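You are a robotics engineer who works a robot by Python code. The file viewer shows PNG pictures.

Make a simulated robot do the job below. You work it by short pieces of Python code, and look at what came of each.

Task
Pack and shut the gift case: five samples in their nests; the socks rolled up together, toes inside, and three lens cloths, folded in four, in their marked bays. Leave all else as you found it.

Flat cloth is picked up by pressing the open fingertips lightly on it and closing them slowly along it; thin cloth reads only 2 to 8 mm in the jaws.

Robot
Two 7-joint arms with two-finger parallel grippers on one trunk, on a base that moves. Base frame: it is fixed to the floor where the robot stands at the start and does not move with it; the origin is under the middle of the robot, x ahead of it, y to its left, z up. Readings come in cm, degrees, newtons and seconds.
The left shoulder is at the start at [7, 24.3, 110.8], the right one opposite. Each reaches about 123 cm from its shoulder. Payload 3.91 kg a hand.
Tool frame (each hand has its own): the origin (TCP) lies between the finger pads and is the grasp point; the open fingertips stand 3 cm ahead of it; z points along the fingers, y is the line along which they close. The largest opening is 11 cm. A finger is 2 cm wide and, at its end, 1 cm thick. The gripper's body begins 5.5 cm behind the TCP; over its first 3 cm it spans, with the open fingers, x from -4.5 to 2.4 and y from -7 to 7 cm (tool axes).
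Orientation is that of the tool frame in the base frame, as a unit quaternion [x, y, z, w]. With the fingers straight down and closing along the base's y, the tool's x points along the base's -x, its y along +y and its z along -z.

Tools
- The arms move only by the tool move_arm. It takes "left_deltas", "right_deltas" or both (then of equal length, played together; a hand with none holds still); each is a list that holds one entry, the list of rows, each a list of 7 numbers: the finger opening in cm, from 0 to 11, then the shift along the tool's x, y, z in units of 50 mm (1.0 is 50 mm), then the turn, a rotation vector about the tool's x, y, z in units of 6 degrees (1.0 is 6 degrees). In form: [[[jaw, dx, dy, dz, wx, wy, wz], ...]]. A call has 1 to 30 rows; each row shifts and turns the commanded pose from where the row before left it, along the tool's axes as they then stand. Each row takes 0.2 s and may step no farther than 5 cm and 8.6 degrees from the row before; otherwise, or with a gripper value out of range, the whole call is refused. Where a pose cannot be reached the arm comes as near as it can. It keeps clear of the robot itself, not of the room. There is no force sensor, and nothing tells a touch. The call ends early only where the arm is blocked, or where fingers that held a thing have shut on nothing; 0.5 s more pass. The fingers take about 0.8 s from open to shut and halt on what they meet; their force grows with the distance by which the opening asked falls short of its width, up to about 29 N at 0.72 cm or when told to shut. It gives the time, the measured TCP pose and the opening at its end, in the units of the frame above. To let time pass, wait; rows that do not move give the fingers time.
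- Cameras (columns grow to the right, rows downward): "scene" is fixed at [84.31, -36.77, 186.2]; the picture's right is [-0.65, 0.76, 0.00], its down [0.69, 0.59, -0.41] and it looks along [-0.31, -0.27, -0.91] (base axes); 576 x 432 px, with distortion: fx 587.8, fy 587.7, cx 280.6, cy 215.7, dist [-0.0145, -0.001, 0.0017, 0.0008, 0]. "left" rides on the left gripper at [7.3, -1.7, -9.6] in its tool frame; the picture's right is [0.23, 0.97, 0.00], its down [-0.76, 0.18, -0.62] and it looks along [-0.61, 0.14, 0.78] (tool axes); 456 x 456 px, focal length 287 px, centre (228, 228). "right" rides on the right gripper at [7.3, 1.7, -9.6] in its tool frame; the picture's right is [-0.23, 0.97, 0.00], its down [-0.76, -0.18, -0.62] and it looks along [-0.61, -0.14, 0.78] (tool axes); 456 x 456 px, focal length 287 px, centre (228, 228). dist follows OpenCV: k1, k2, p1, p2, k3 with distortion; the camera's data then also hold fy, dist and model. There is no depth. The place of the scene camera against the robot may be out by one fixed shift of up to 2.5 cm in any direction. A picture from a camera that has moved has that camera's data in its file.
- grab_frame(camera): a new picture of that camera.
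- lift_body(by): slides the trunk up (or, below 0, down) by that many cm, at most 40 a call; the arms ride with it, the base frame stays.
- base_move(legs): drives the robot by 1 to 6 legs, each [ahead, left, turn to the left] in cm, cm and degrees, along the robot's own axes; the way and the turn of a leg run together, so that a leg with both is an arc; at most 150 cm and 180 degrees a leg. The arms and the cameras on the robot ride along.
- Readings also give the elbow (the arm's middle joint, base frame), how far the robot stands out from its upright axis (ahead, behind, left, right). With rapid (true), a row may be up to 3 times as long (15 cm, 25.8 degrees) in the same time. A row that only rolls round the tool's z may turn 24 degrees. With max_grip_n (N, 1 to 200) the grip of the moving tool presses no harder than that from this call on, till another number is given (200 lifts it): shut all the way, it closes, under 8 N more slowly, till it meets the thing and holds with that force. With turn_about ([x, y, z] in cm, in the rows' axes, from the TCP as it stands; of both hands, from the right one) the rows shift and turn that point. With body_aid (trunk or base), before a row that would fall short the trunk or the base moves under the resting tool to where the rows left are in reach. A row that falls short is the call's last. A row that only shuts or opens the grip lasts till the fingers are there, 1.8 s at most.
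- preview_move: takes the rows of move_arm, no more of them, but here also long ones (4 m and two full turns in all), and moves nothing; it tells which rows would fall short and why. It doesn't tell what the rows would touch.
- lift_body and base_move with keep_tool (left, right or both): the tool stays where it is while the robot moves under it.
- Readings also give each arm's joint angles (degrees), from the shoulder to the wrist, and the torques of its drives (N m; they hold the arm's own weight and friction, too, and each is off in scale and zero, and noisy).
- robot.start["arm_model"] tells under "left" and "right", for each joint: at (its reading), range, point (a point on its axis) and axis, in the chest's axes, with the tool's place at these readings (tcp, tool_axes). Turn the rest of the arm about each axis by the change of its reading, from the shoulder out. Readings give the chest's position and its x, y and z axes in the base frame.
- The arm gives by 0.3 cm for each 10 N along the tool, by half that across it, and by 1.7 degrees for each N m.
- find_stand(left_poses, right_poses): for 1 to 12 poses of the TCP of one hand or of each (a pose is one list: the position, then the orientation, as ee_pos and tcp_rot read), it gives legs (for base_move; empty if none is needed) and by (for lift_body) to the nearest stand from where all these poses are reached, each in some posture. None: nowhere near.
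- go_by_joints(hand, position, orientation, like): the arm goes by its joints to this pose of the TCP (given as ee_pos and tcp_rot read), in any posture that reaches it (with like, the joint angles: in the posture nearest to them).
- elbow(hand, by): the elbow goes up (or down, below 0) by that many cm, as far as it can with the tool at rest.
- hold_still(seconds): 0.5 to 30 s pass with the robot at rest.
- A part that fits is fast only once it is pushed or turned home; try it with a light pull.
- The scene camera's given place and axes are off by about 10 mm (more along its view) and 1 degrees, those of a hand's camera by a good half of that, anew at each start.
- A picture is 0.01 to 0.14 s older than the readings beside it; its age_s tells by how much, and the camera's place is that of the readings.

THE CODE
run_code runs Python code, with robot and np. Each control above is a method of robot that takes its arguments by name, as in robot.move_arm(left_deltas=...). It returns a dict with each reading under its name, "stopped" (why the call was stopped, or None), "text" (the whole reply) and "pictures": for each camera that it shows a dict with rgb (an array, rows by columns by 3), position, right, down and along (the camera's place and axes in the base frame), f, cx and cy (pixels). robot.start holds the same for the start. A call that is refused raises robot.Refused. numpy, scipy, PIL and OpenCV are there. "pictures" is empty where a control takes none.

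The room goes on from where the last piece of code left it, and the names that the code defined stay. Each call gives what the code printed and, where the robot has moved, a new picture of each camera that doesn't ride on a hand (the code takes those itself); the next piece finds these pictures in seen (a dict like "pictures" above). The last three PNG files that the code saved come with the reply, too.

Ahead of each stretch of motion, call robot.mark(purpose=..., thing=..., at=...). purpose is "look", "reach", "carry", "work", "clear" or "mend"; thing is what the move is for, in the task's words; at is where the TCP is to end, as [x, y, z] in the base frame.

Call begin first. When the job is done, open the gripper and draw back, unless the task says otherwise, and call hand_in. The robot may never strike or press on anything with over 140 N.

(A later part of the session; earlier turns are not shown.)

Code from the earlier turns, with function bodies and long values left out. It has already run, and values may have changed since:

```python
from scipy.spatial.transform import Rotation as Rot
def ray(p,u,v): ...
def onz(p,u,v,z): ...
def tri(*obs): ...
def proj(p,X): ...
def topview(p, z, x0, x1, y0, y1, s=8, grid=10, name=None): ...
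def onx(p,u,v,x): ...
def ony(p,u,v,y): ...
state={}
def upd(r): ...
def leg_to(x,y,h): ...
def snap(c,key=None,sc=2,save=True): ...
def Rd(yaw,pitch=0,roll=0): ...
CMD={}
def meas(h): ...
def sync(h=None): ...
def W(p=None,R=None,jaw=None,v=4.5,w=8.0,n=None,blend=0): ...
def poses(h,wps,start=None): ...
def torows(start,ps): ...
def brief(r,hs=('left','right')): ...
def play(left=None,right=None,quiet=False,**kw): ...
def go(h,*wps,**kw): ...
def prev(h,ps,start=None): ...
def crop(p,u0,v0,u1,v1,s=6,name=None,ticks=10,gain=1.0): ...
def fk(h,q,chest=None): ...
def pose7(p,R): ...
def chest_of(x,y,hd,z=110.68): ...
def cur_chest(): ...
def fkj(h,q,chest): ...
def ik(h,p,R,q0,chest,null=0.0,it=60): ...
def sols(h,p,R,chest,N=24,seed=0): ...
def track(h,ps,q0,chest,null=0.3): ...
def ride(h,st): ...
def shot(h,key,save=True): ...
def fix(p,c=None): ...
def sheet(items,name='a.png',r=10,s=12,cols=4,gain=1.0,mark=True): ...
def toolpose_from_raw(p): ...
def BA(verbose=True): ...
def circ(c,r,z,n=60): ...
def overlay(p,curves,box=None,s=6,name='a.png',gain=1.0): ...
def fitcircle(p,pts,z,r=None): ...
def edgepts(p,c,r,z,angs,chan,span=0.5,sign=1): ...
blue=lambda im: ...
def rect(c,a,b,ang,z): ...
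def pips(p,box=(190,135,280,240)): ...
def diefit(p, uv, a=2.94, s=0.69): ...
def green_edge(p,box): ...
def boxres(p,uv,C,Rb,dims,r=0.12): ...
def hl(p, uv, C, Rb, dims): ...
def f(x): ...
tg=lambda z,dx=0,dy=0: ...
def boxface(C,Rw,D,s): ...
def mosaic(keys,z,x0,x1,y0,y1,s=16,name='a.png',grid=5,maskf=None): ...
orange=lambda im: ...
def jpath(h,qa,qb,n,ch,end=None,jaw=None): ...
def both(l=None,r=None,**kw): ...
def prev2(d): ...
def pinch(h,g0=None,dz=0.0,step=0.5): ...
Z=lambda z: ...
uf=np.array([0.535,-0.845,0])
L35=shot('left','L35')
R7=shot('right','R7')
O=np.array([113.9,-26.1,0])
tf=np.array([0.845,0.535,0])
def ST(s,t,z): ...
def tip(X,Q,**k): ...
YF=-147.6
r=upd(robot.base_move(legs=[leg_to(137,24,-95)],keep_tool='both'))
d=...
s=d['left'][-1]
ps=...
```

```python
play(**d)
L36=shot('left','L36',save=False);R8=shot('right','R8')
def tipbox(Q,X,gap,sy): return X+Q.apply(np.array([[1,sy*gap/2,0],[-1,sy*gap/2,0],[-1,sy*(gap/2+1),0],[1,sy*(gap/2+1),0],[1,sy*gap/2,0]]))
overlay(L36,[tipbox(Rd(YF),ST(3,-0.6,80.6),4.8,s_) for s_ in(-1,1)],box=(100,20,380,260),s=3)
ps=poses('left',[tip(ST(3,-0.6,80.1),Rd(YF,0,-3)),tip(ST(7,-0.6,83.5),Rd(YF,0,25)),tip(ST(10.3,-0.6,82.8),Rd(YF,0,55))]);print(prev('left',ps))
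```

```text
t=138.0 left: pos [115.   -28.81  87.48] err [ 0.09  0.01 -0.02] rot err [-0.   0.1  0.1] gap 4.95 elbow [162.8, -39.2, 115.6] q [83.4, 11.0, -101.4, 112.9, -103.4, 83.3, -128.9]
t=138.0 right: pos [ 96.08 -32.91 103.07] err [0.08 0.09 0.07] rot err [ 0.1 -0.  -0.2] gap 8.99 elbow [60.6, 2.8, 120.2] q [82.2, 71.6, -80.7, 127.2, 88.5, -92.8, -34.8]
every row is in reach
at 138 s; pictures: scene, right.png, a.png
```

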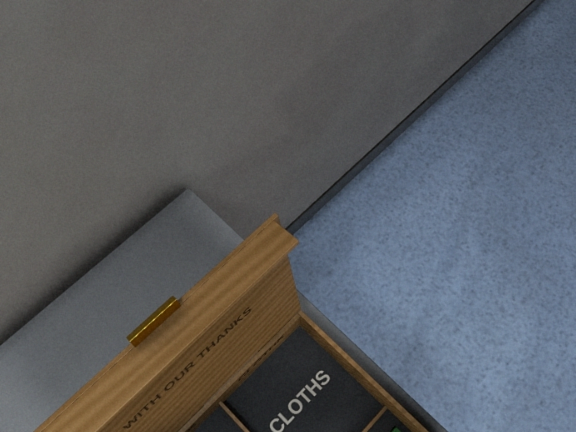

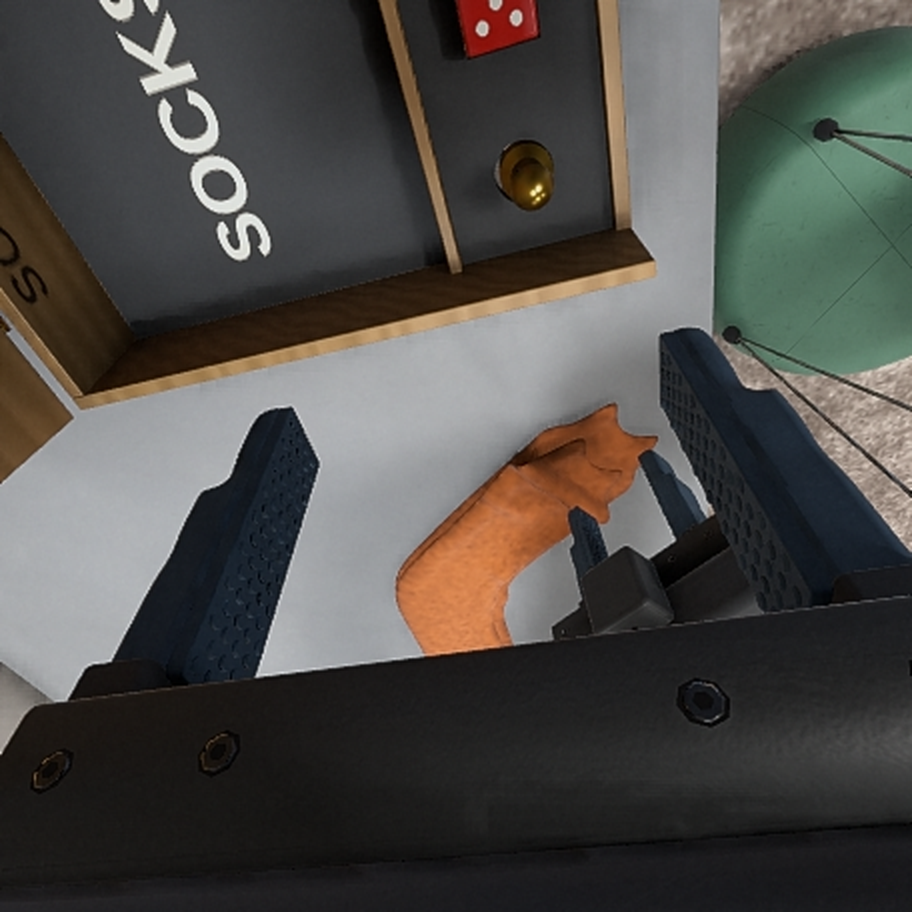

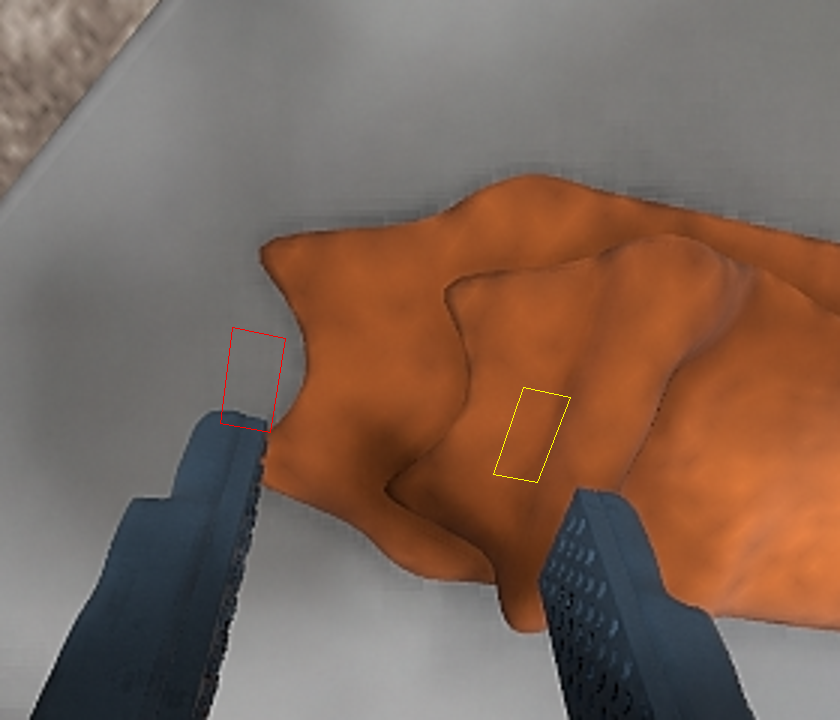

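```python
def sweep(h,side,step=0.55,Qend=None,dz=0.0,frac=1.0,gend=0.0):
    """close while the finger on tool side 'side' (+1/-1 along y) stays put"""
    p,q,j=CMD[h];out=[];n=int(np.ceil((j-1.3)/step));t0=p+q.apply([0,0,3])
    y=q.apply([0,side,0]);y[2]=0;y/=np.linalg.norm(y)
    gs=[j+(1.3-j)*k/n for k in range(1,n+1)]+[gend]
    for k,g in enumerate(gs):
        f=(k+1)/len(gs);Q=q if Qend is None else q*Rot.from_rotvec((q.inv()*Qend).as_rotvec()*f)
        out.append((t0+y*frac*(j-max(g,0.6))/2+Z(dz*f)-Q.apply([0,0,3]),Q,g))
    out+=[out[-1]]*2
    return out
go('left',tip(ST(3.0,-0.6,81.3),Rd(YF,0,-3),v=2,blend=0.3),tip(ST(3.0,-0.6,80.1),Rd(YF,0,-3),v=0.6))
play(left=sweep('left',+1))
L37=shot('left','L37');R9=shot('right','R9',save=False);crop(R9,190,170,370,330,5,'a.png',ticks=0)
```

```text
t=139.3 left: pos [115.01 -28.77  83.19] err [0.1  0.05 0.09] rot err [-0.1  0.   0.1] gap 4.95 elbow [162.4, -38.8, 113.2] q [81.0, 10.6, -103.9, 111.3, -106.6, 81.4, -129.1]
t=141.4 left: pos [116.08 -30.51  83.29] err [0.04 0.09 0.19] rot err [-0.   0.1  0.1] gap 0.39 elbow [163.9, -38.8, 113.5] q [81.4, 12.1, -103.8, 110.7, -106.1, 80.8, -131.2]
at 142 s; pictures: scene, left.png, a.png
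```

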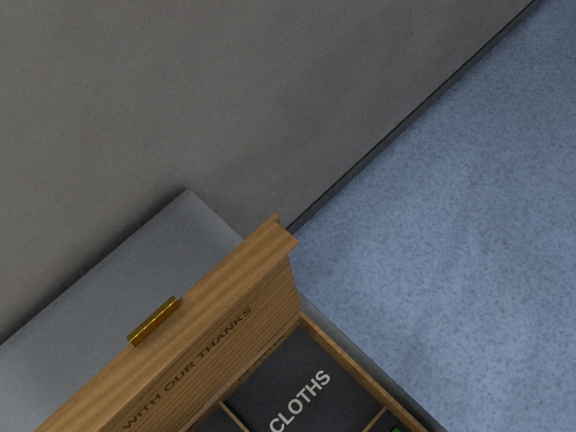

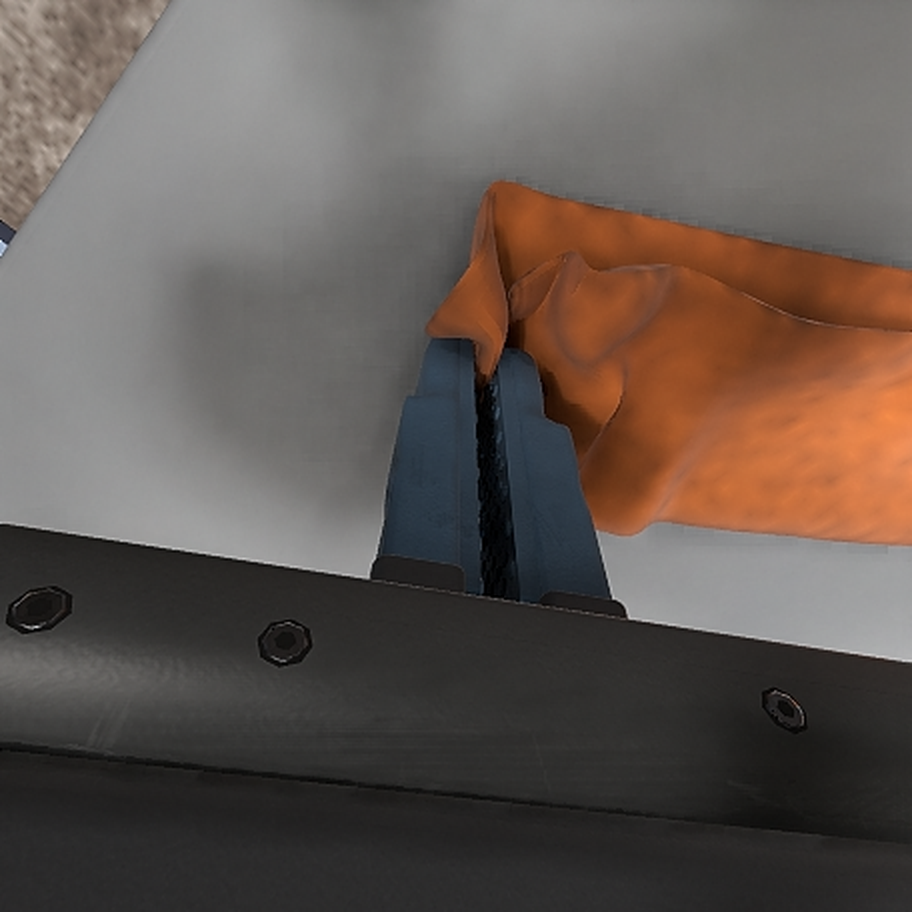

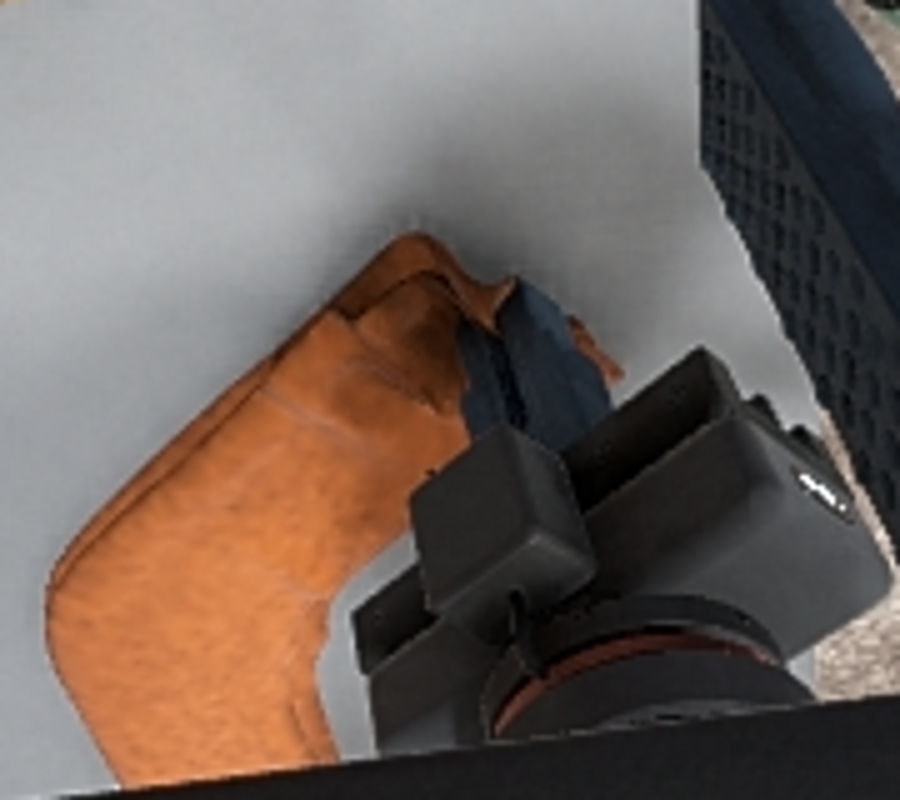

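```python
robot.mark(purpose='work',thing='roll the socks from the toes, first half turn',at=[120.5,-36.5,84.5])
ps=poses('left',[tip(ST(5.4,-0.6,82.8),Rd(YF,0,8),v=1.2,blend=1),tip(ST(7,-0.6,84),Rd(YF,0,32),v=1.5,w=7,blend=1),tip(ST(9.5,-0.6,83.0),Rd(YF,0,55),v=1.5,w=7)])
print(prev('left',ps));play(left=ps)
L38=shot('left','L38');R10=shot('right','R10',save=False);crop(R10,190,170,370,330,5,'a.png',ticks=0)
```

```text
every row is in reach
t=144.7 left: pos [120.01 -36.53  84.78] err [ 0.22 -0.01  0.06] rot err [0.  0.1 0. ] gap 0.37 elbow [175.8, -32.2, 99.4] q [62.5, 24.5, -82.1, 95.3, -61.4, 75.2, -172.0]
at 145 s; pictures: scene, left.png, a.png
```

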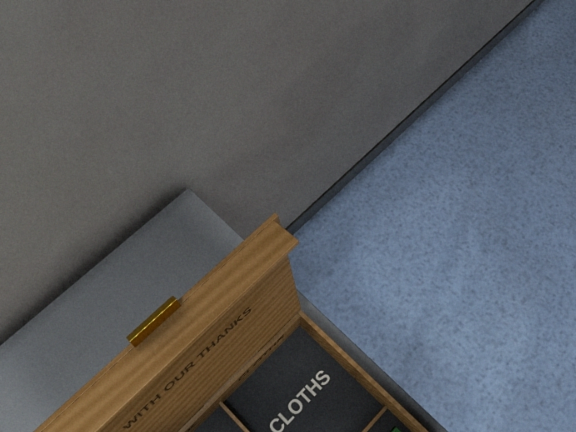

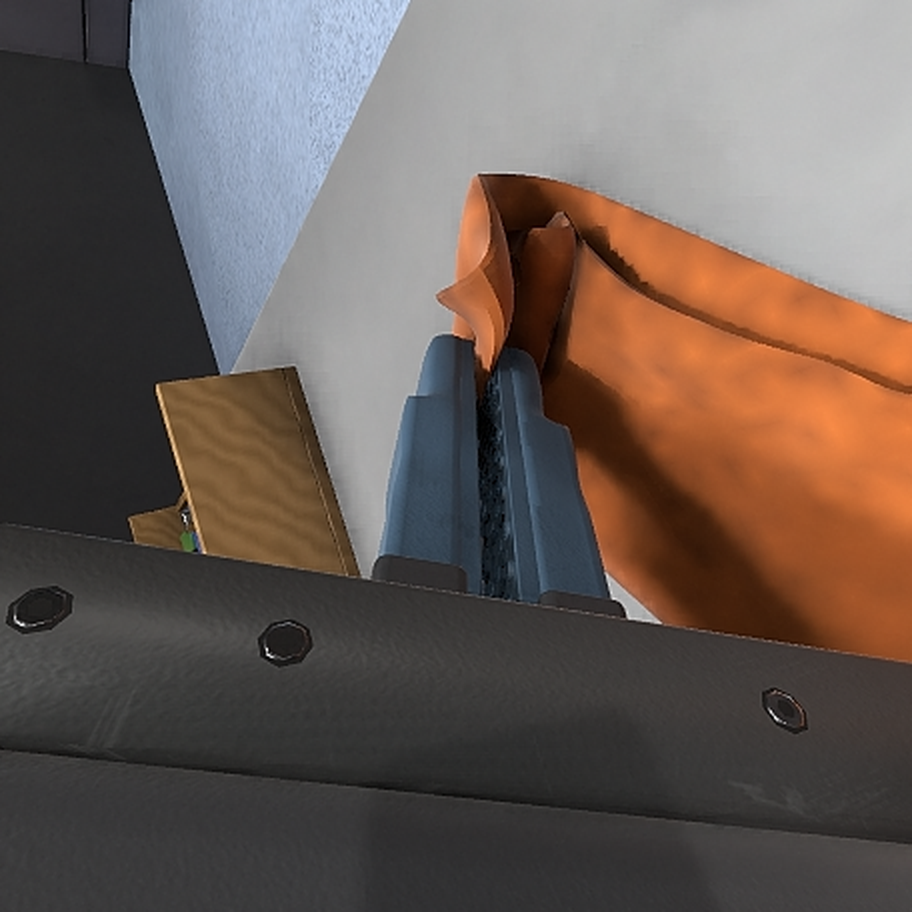

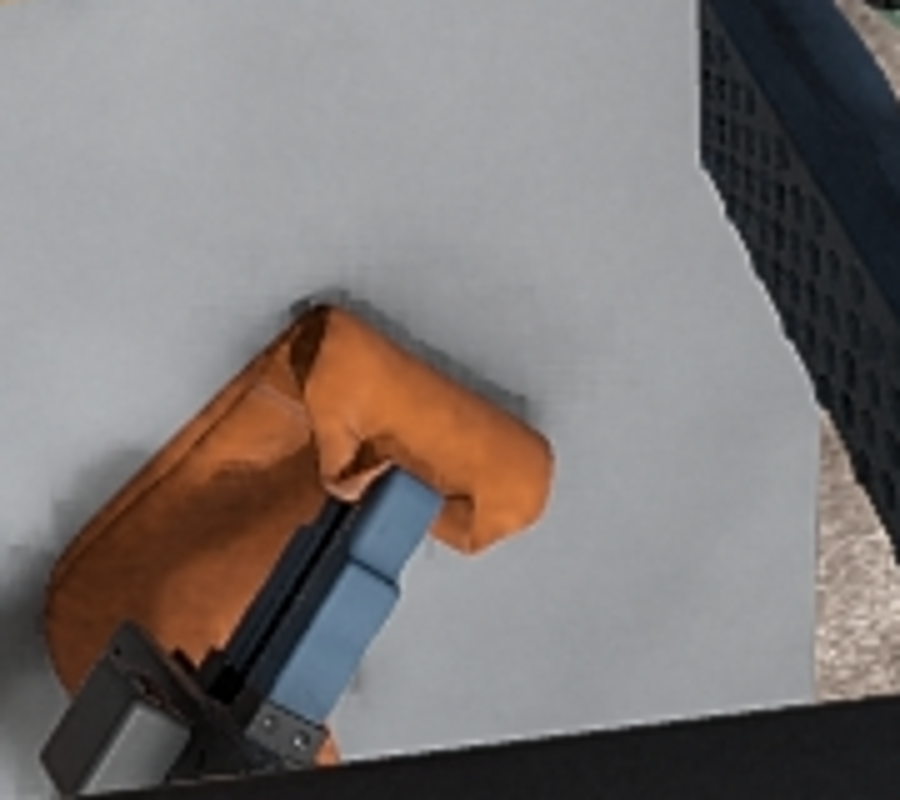

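```python
Q=Rd(YF,0,55);X0=ST(10.6,-0.6,82.6)
go('left',tip(X0,Q,v=0.8),tip(X0+Z(0.3),Q,jaw=2.0,n=3),tip(X0-Q.apply([0,0,4.5])+Z(0.3),Q,v=1.5,blend=1.5),tip(ST(12,-0.3,89),Rd(YF,0,20),jaw=4,v=3,blend=2),tip(ST(9,-0.3,87.5),Rd(YF,0,-3),jaw=5,v=3))
L39=shot('left','L39');R11=shot('right','R11',save=False);crop(R11,190,170,370,330,5,'a.png',ticks=0)
```

```text
t=148.6 left: pos [118.61 -33.78  90.55] err [ 0.23 -0.05  0.05] rot err [-0.3 -0.2 -0.1] gap 5.04 elbow [168.2, -38.29, 113.3] q [80.3, 16.8, -94.1, 112.8, -104.4, 89.2, -135.8]
at 149 s; pictures: scene, left.png, a.png
```

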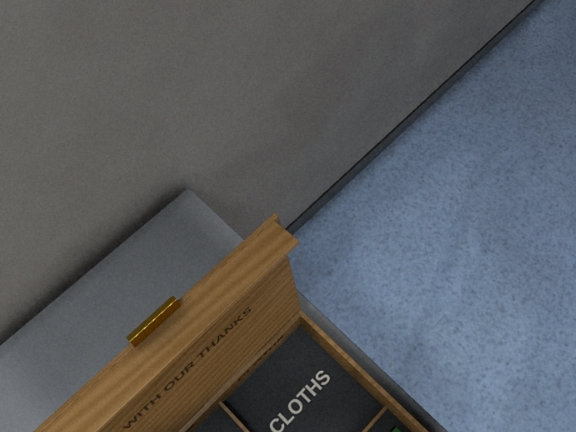

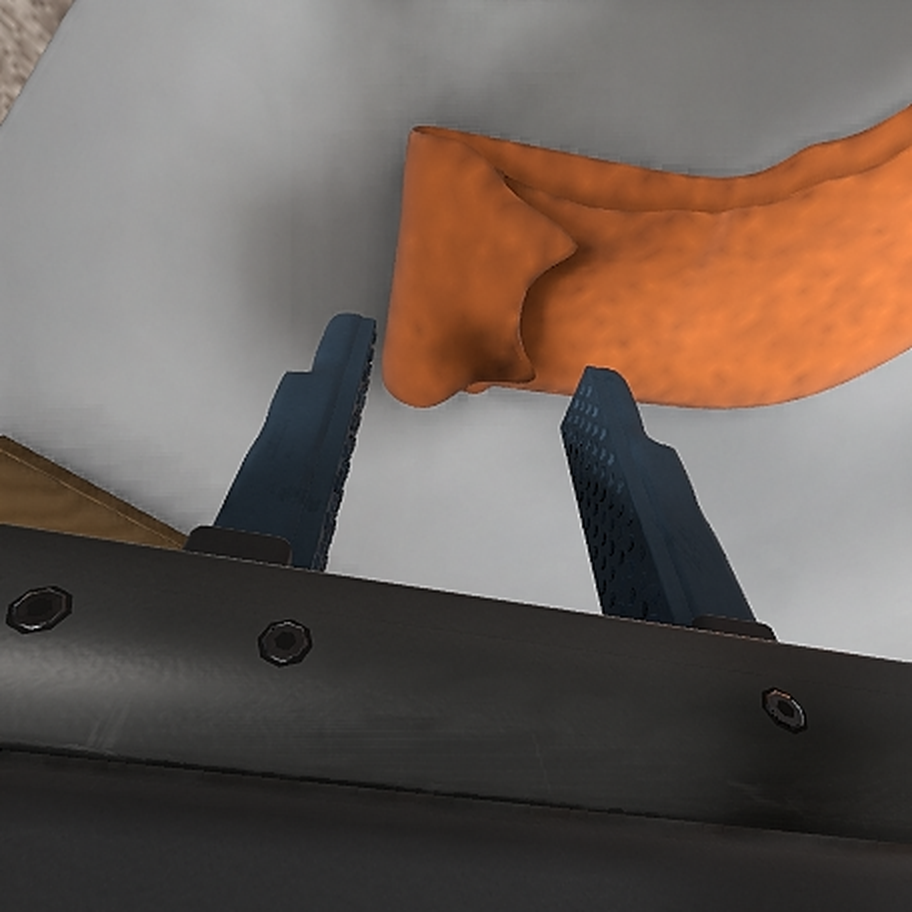

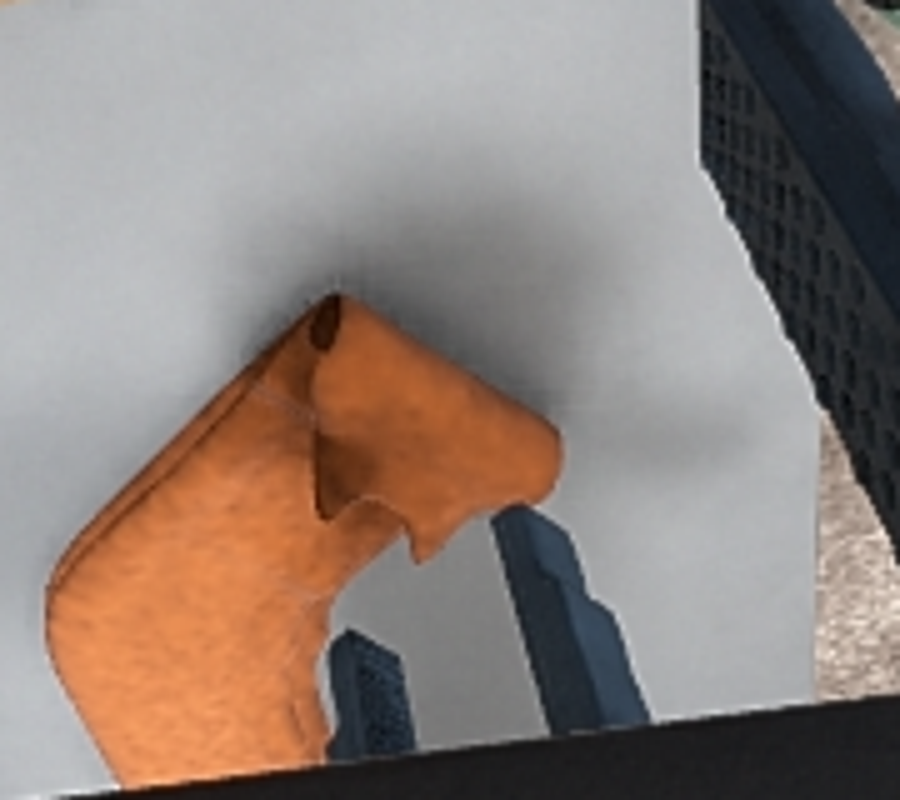

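```python
def st(X): d_=np.array(X)-O;return np.round([d_@uf,d_@tf,X[2]],2)
rp=lambda u,v:(R11,190+u/5,170+v/5)
for nm,a,b in [('spike instep',(L39,289,125),rp(420,565)),('spike heel',(L39,267,190),rp(325,520)),('notch',(L39,262,155),rp(375,498)),('corner instep',(L39,207,66),rp(555,470)),('corner heel',(L39,200,200),rp(338,300)),('B ridge',(L39,237,196),rp(258,387))]:
    X,e=tri(a,b);print(nm,st(X),e)
topview(L39,81.3,107,135,-50,-24,34,grid=2,name='a.png')
for u,v in[(204,80),(198,130),(192,180)]: print([st(onz(L39,u,v,z)) for z in(80.5,81.3)])
for u,v in[(400,327),(460,365),(530,412)]: print([st(onz(*rp(u,v),z)) for z in(80.5,81.3)])
```

```text
spike instep [11.76  2.39 83.93] [0.05, 0.05]
spike heel [11.7  -1.61 84.51] [0.04, 0.04]
notch [11.08 -0.01 83.11] [0.01, 0.01]
corner instep [ 7.04  3.86 82.38] [0.23, 0.23]
corner heel [ 7.65 -5.07 81.4 ] [0.39, 0.39]
B ridge [10.92 -4.48 81.37] [0.21, 0.21]
[array([ 6.84,  2.85, 80.5 ]), array([ 6.82,  3.02, 81.3 ])]
[array([ 7.  , -0.28, 80.5 ]), array([ 6.97,  0.02, 81.3 ])]
[array([ 7.19, -4.19, 80.5 ]), array([ 7.15, -3.72, 81.3 ])]
[array([ 7.3 , -2.39, 80.5 ]), array([ 6.87, -2.94, 81.3 ])]
[array([ 7.19,  0.01, 80.5 ]), array([ 6.76, -0.59, 81.3 ])]
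[array([ 7.13,  3.04, 80.5 ]), array([ 6.71,  2.35, 81.3 ])]
at 149 s; pictures: a.png
```

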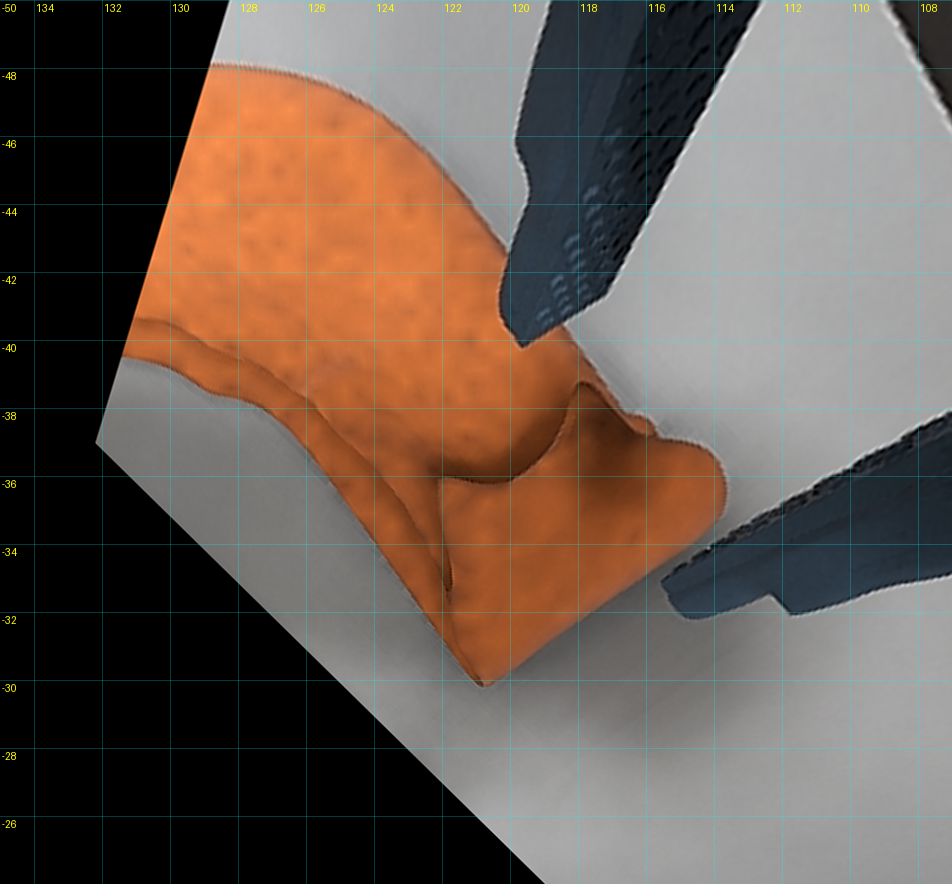

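```python
def piv(X,Q,gap,side=1,**k):
    """pose with the inner tip edge of the finger on 'side' at X"""
    return W(np.array(X)-Q.apply([0,side*gap/2,3]),Q,jaw=k.pop('jaw',gap),**k)
robot.mark(purpose='work',thing='roll the socks, second half turn',at=[123.5,-42,84.7])
Q=Rd(YF,0,-7);t0=-0.5
ps=poses('left',[piv(ST(10.4,t0,85.2),Q,4.6,v=2,blend=0.5),piv(ST(10.4,t0,82.2),Q,4.6,v=1.5,blend=0.3),piv(ST(10.4,t0,80.85),Q,4.6,v=0.7)])
play(left=ps)
L40=shot('left','L40',save=False);crop(L40,130,60,370,280,4,'b.png',ticks=0)
wps=[piv(ST(10.4,t0,80.85+max(0,np.sin(np.radians(f)))*0.8),Rd(YF,0,f),g,jaw=j,n=1) for f,g,j in[(-5,4.0,4.0),(0,3.5,3.5),(6,3.0,3.0),(12,2.5,2.5),(18,2.0,2.0),(24,1.5,1.4),(28,1.0,0),(28,1.0,0),(28,1.0,0)]]
go('left',*wps)
L41=shot('left','L41');R12=shot('right','R12',save=False);crop(R12,190,170,370,330,5,'a.png',ticks=0)
```

```text
t=150.0 left: pos [117.8  -33.    83.55] err [ 0.18 -0.08  0.  ] rot err [ 0.1 -0.1 -0.1] gap 4.62 elbow [166.0, -38.0, 110.3] q [77.5, 14.3, -99.4, 110.6, -111.3, 87.6, -133.8]
t=152.2 left: pos [119.77 -36.05  84.19] err [ 0.21 -0.08  0.08] rot err [-0.1 -0.2  0.1] gap 0.76 elbow [174.3, -34.4, 103.7] q [68.2, 23.1, -86.8, 103.1, -85.8, 76.6, -156.4]
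at 153 s; pictures: scene, b.png, left.png, a.png
```

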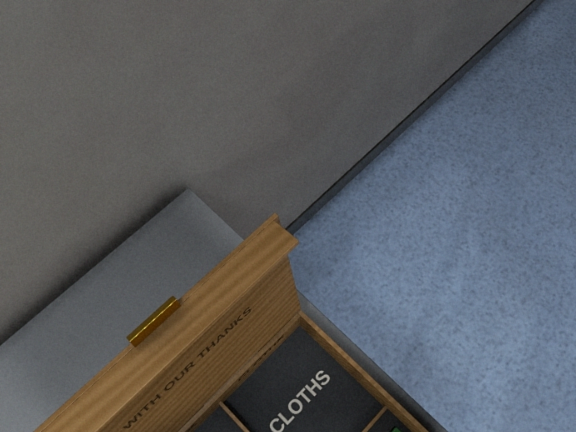

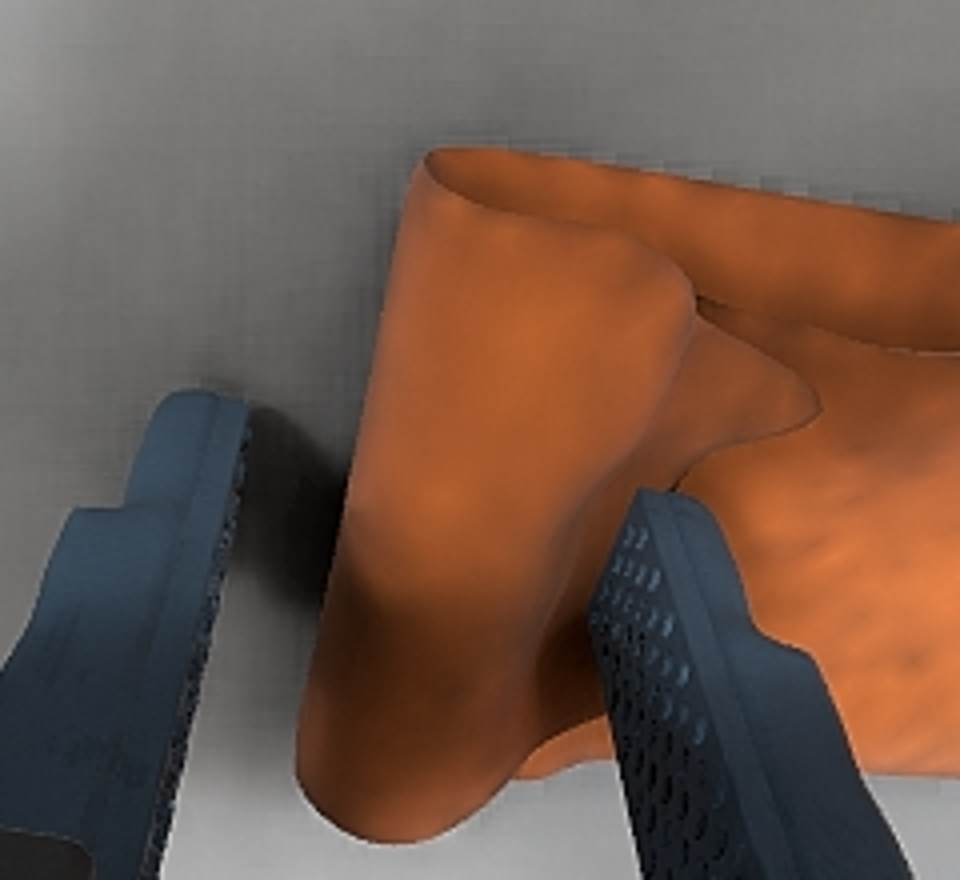

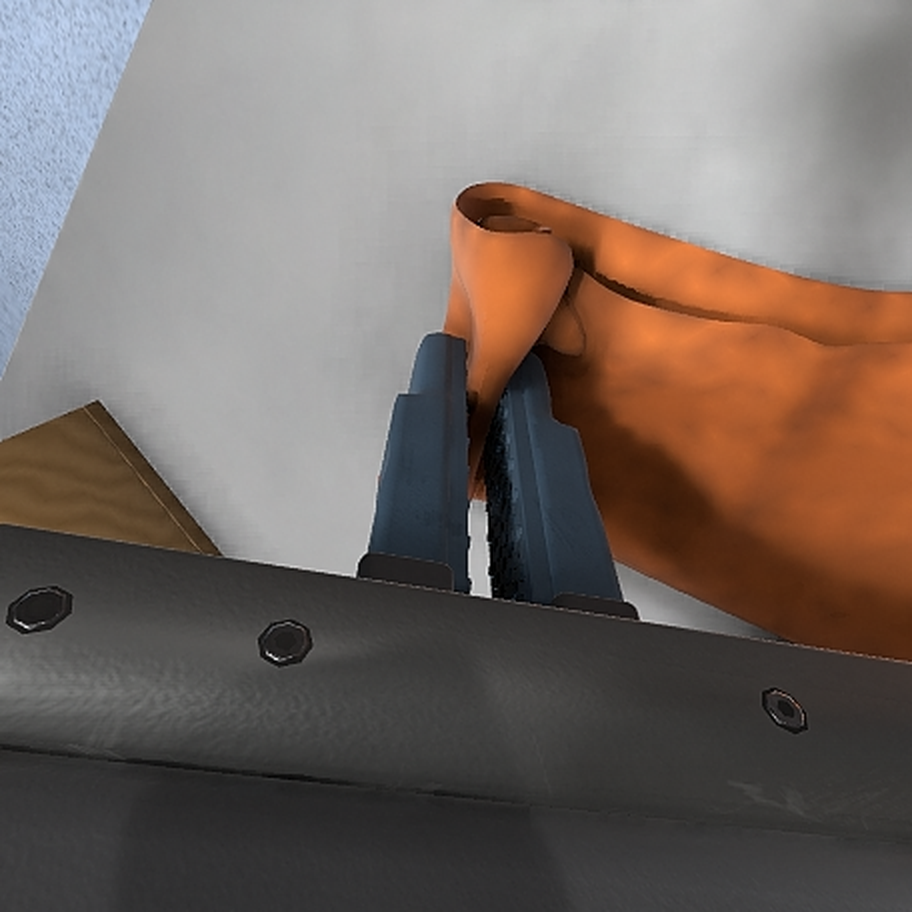

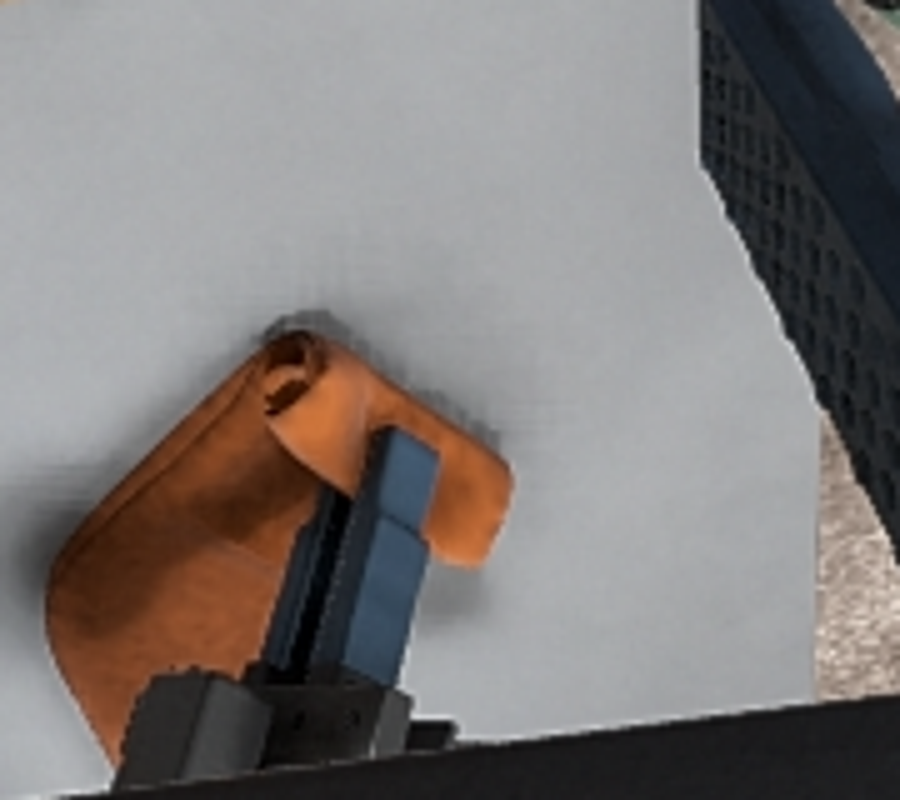

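```python
ps=poses('left',[tip(ST(10.8,-0.5,83.6),Rd(YF+2,0,36),v=1.2,blend=1),tip(ST(13,-0.3,84.6),Rd(YF+5,0,46),v=1.3,w=7,blend=1),tip(ST(15.3,0,83.3),Rd(YF+8,0,54),v=1.3,w=7)])
print(prev('left',ps));play(left=ps)
L42=shot('left','L42');R13=shot('right','R13',save=False);crop(R13,170,170,350,330,5,'a.png',ticks=0)
```

```text
every row is in reach
t=154.6 left: pos [123.86 -40.89  85.06] err [ 0.2  -0.01 -0.  ] rot err [ 0.1 -0.2  0.2] gap 0.76 elbow [179.3, -30.0, 97.8] q [58.9, 28.2, -75.6, 95.0, -64.9, 75.3, -168.6]
at 155 s; pictures: scene, left.png, a.png
```

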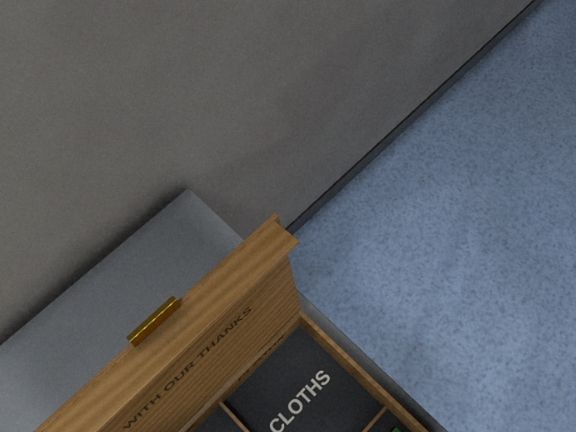

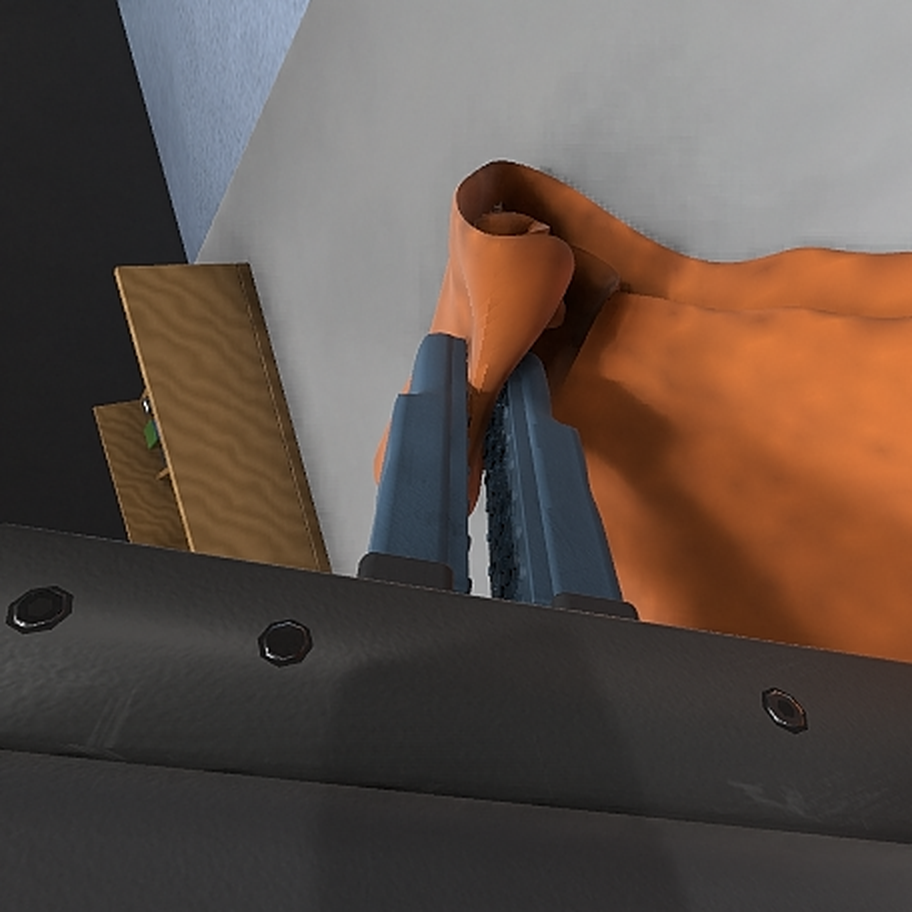

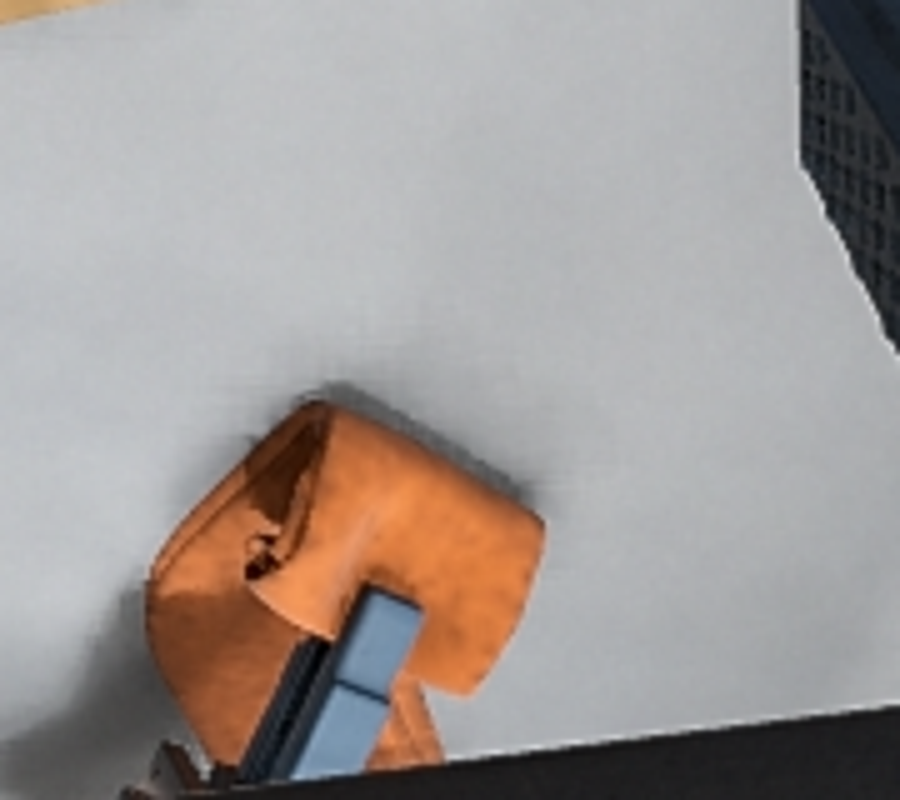

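```python
Q=Rd(YF+8,0,54);X0=ST(14.9,0,82.8)
go('left',tip(X0,Q,v=0.8),tip(X0+Z(0.35),Q,jaw=2.4,n=3),tip(X0-Q.apply([0,0,4.5])+Z(0.1),Q,v=1.5,blend=1.5),tip(ST(18,0.3,89),Rd(YF+10,0,20),jaw=5,v=3,blend=2),tip(ST(14.5,0.3,88.5),Rd(YF+12,0,-3),jaw=7,v=3))
L43=shot('left','L43');R14=shot('right','R14',save=False);crop(R14,170,170,350,330,5,'a.png',ticks=0)
```

```text
t=158.1 left: pos [121.98 -38.06  91.6 ] err [0.18 0.02 0.1 ] rot err [-0.3 -0.2 -0.1] gap 6.95 elbow [171.7, -38.0, 115.1] q [82.1, 20.5, -94.2, 111.1, -102.1, 88.5, -129.3]
at 158 s; pictures: scene, left.png, a.png
```

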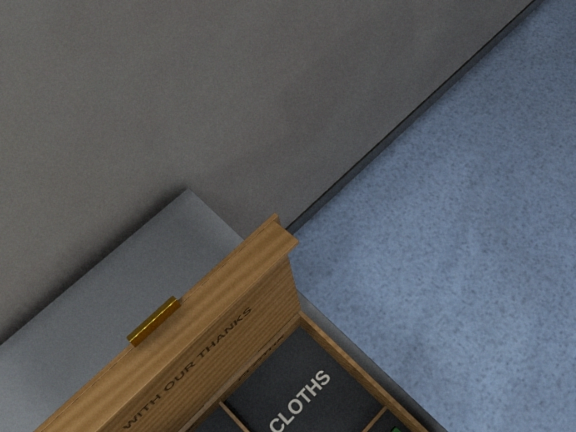

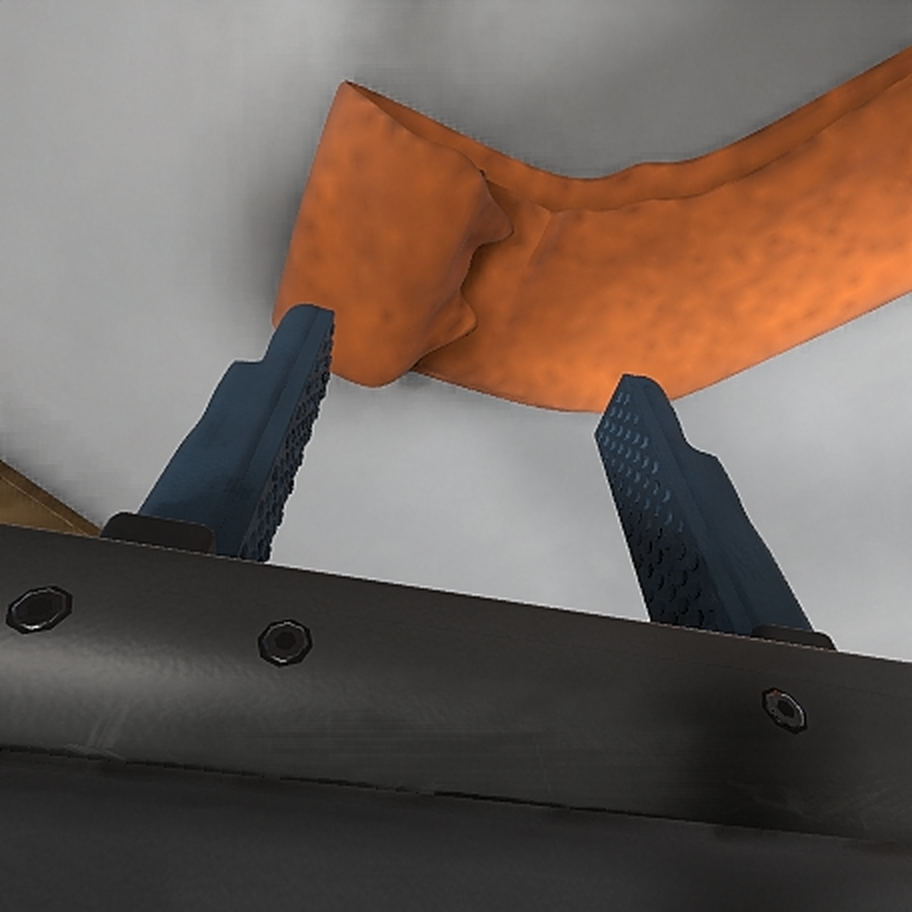

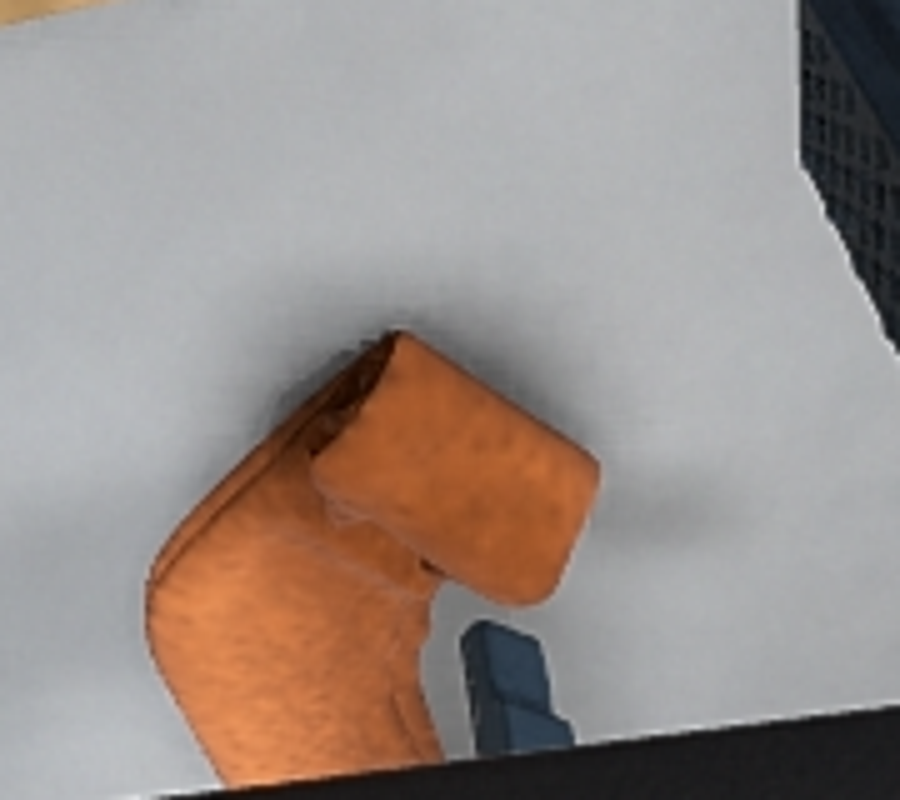

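```python
rp=lambda u,v:(R14,170+u/5,170+v/5)
for nm,a,b in [('corner instep',(L43,173,41),rp(600,468)),('corner heel',(L43,138,165),rp(398,331)),('front heel',(L43,190,193),rp(313,460)),('front instep',(L43,240,85),rp(535,602)),('spike heel',(L43,238,163),rp(335,520))]:
    X,e=tri(a,b);print(nm,st(X),e)
topview(L43,81.3,107,140,-52,-24,30,grid=2,name='a.png')
crop(L43,120,20,320,220,5,'b.png',ticks=0,gain=1.3)
for u,v in[(167,55),(152,105),(140,145)]: print([st(onz(L43,u,v,z)) for z in(80.5,81.3,82)])
for u,v in[(420,338),(500,393),(585,452)]: print([st(onz(*rp(u,v),z)) for z in(80.5,81.3)])
for u,v in[(256,115),(238,163),(236,130)]: print([st(onz(L43,u,v,z)) for z in(81.3,82.3,83.3)])
```

```text
corner instep [ 9.28  3.94 80.72] [0.04, 0.04]
corner heel [ 9.32 -4.71 80.72] [0.12, 0.12]
front heel [13.49 -4.35 82.58] [0.1, 0.1]
front instep [13.14  4.12 83.71] [0.35, 0.35]
spike heel [16.04 -1.23 81.36] [0.1, 0.1]
[array([ 9.19,  3.05, 80.5 ]), array([ 9.24,  3.2 , 81.3 ]), array([ 9.28,  3.33, 82.  ])]
[array([ 9.17, -0.17, 80.5 ]), array([ 9.22,  0.1 , 81.3 ]), array([ 9.26,  0.35, 82.  ])]
[array([ 9.14, -3.26, 80.5 ]), array([ 9.19, -2.87, 81.3 ]), array([ 9.24, -2.52, 82.  ])]
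[array([ 9.11, -3.86, 80.5 ]), array([ 8.63, -4.37, 81.3 ])]
[array([ 9.14, -0.53, 80.5 ]), array([ 8.67, -1.12, 81.3 ])]
[array([ 9.2 ,  3.27, 80.5 ]), array([ 8.72,  2.58, 81.3 ])]
[array([15.69,  2.33, 81.3 ]), array([15.42,  2.56, 82.3 ]), array([15.15,  2.79, 83.3 ])]
[array([16.15, -1.31, 81.3 ]), array([15.86, -0.9 , 82.3 ]), array([15.56, -0.48, 83.3 ])]
[array([14.91,  0.86, 81.3 ]), array([14.68,  1.17, 82.3 ]), array([14.45,  1.48, 83.3 ])]
at 158 s; pictures: a.png, b.png
```

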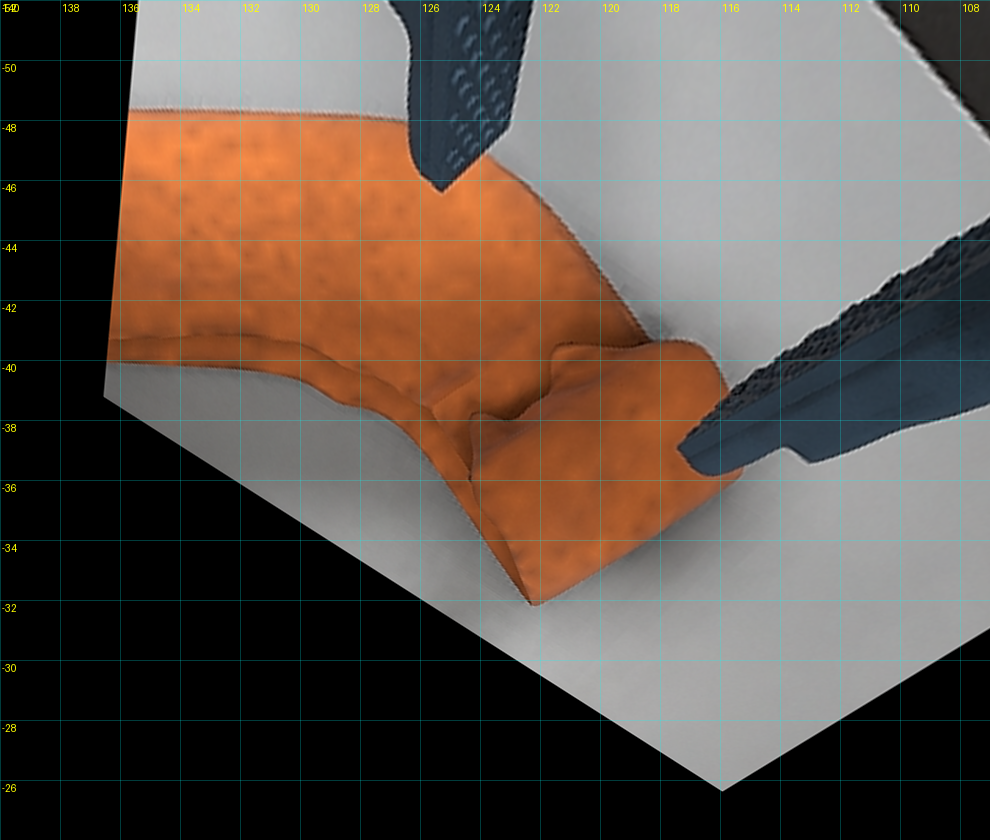

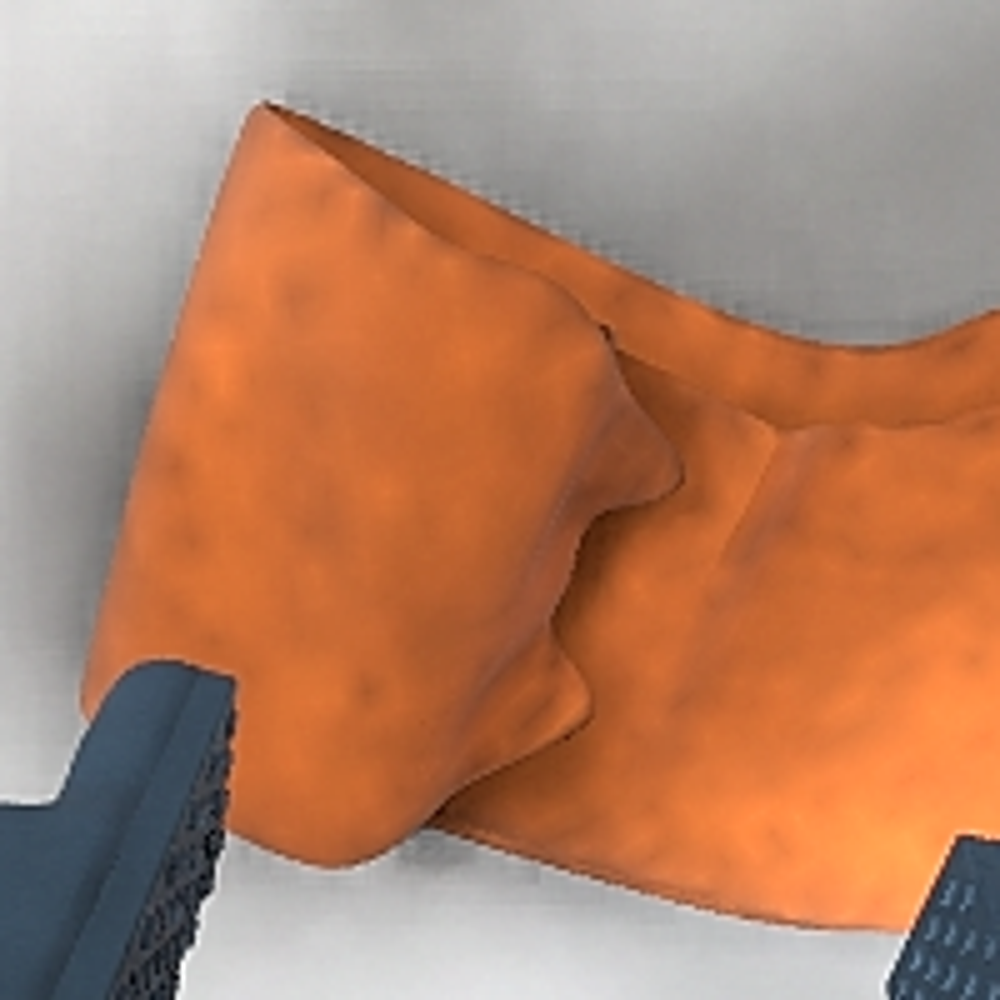

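```python
robot.mark(purpose='work',thing='roll the socks, third half turn',at=[126,-43,85.5])
Q=Rd(YF,0,-9);t0=-0.4
ps=poses('left',[piv(ST(12.5,t0,85),Q,4.0,v=2,blend=0.5),piv(ST(12.5,t0,82.2),Q,4.0,v=1.5,blend=0.3),piv(ST(12.5,t0,80.8),Q,4.0,v=0.7)])
play(left=ps)
L44=shot('left','L44',save=False);crop(L44,130,60,370,280,4,'b.png',ticks=0)
wps=[piv(ST(12.5,t0,z),Rd(YF,0,f),g,jaw=j,n=1) for f,g,j,z in[(-10,3.5,3.5,80.8),(-11,3.0,3.0,80.78),(-12,2.5,2.5,80.75),(-13,2.0,2.0,80.7),(-14,1.5,1.4,80.65),(-14,1.0,0,80.6),(-14,1.0,0,80.6),(-14,1.0,0,80.6)]]
go('left',*wps)
L45=shot('left','L45');R15=shot('right','R15',save=False);crop(R15,170,170,350,330,5,'a.png',ticks=0)
```

```text
t=159.7 left: pos [119.14 -34.84  83.64] err [ 0.2  -0.03  0.19] rot err [-0.3  0.   0. ] gap 4.03 elbow [166.6, -38.4, 112.3] q [79.7, 15.1, -101.5, 110.1, -111.4, 86.8, -134.5]
t=161.5 left: pos [119.72 -35.83  83.69] err [0.12 0.02 0.3 ] rot err [-0.3  0.   0.2] gap 0.64 elbow [166.0, -38.6, 113.4] q [81.1, 14.3, -103.4, 110.1, -114.1, 88.8, -133.4]
at 162 s; pictures: scene, b.png, left.png, a.png
```

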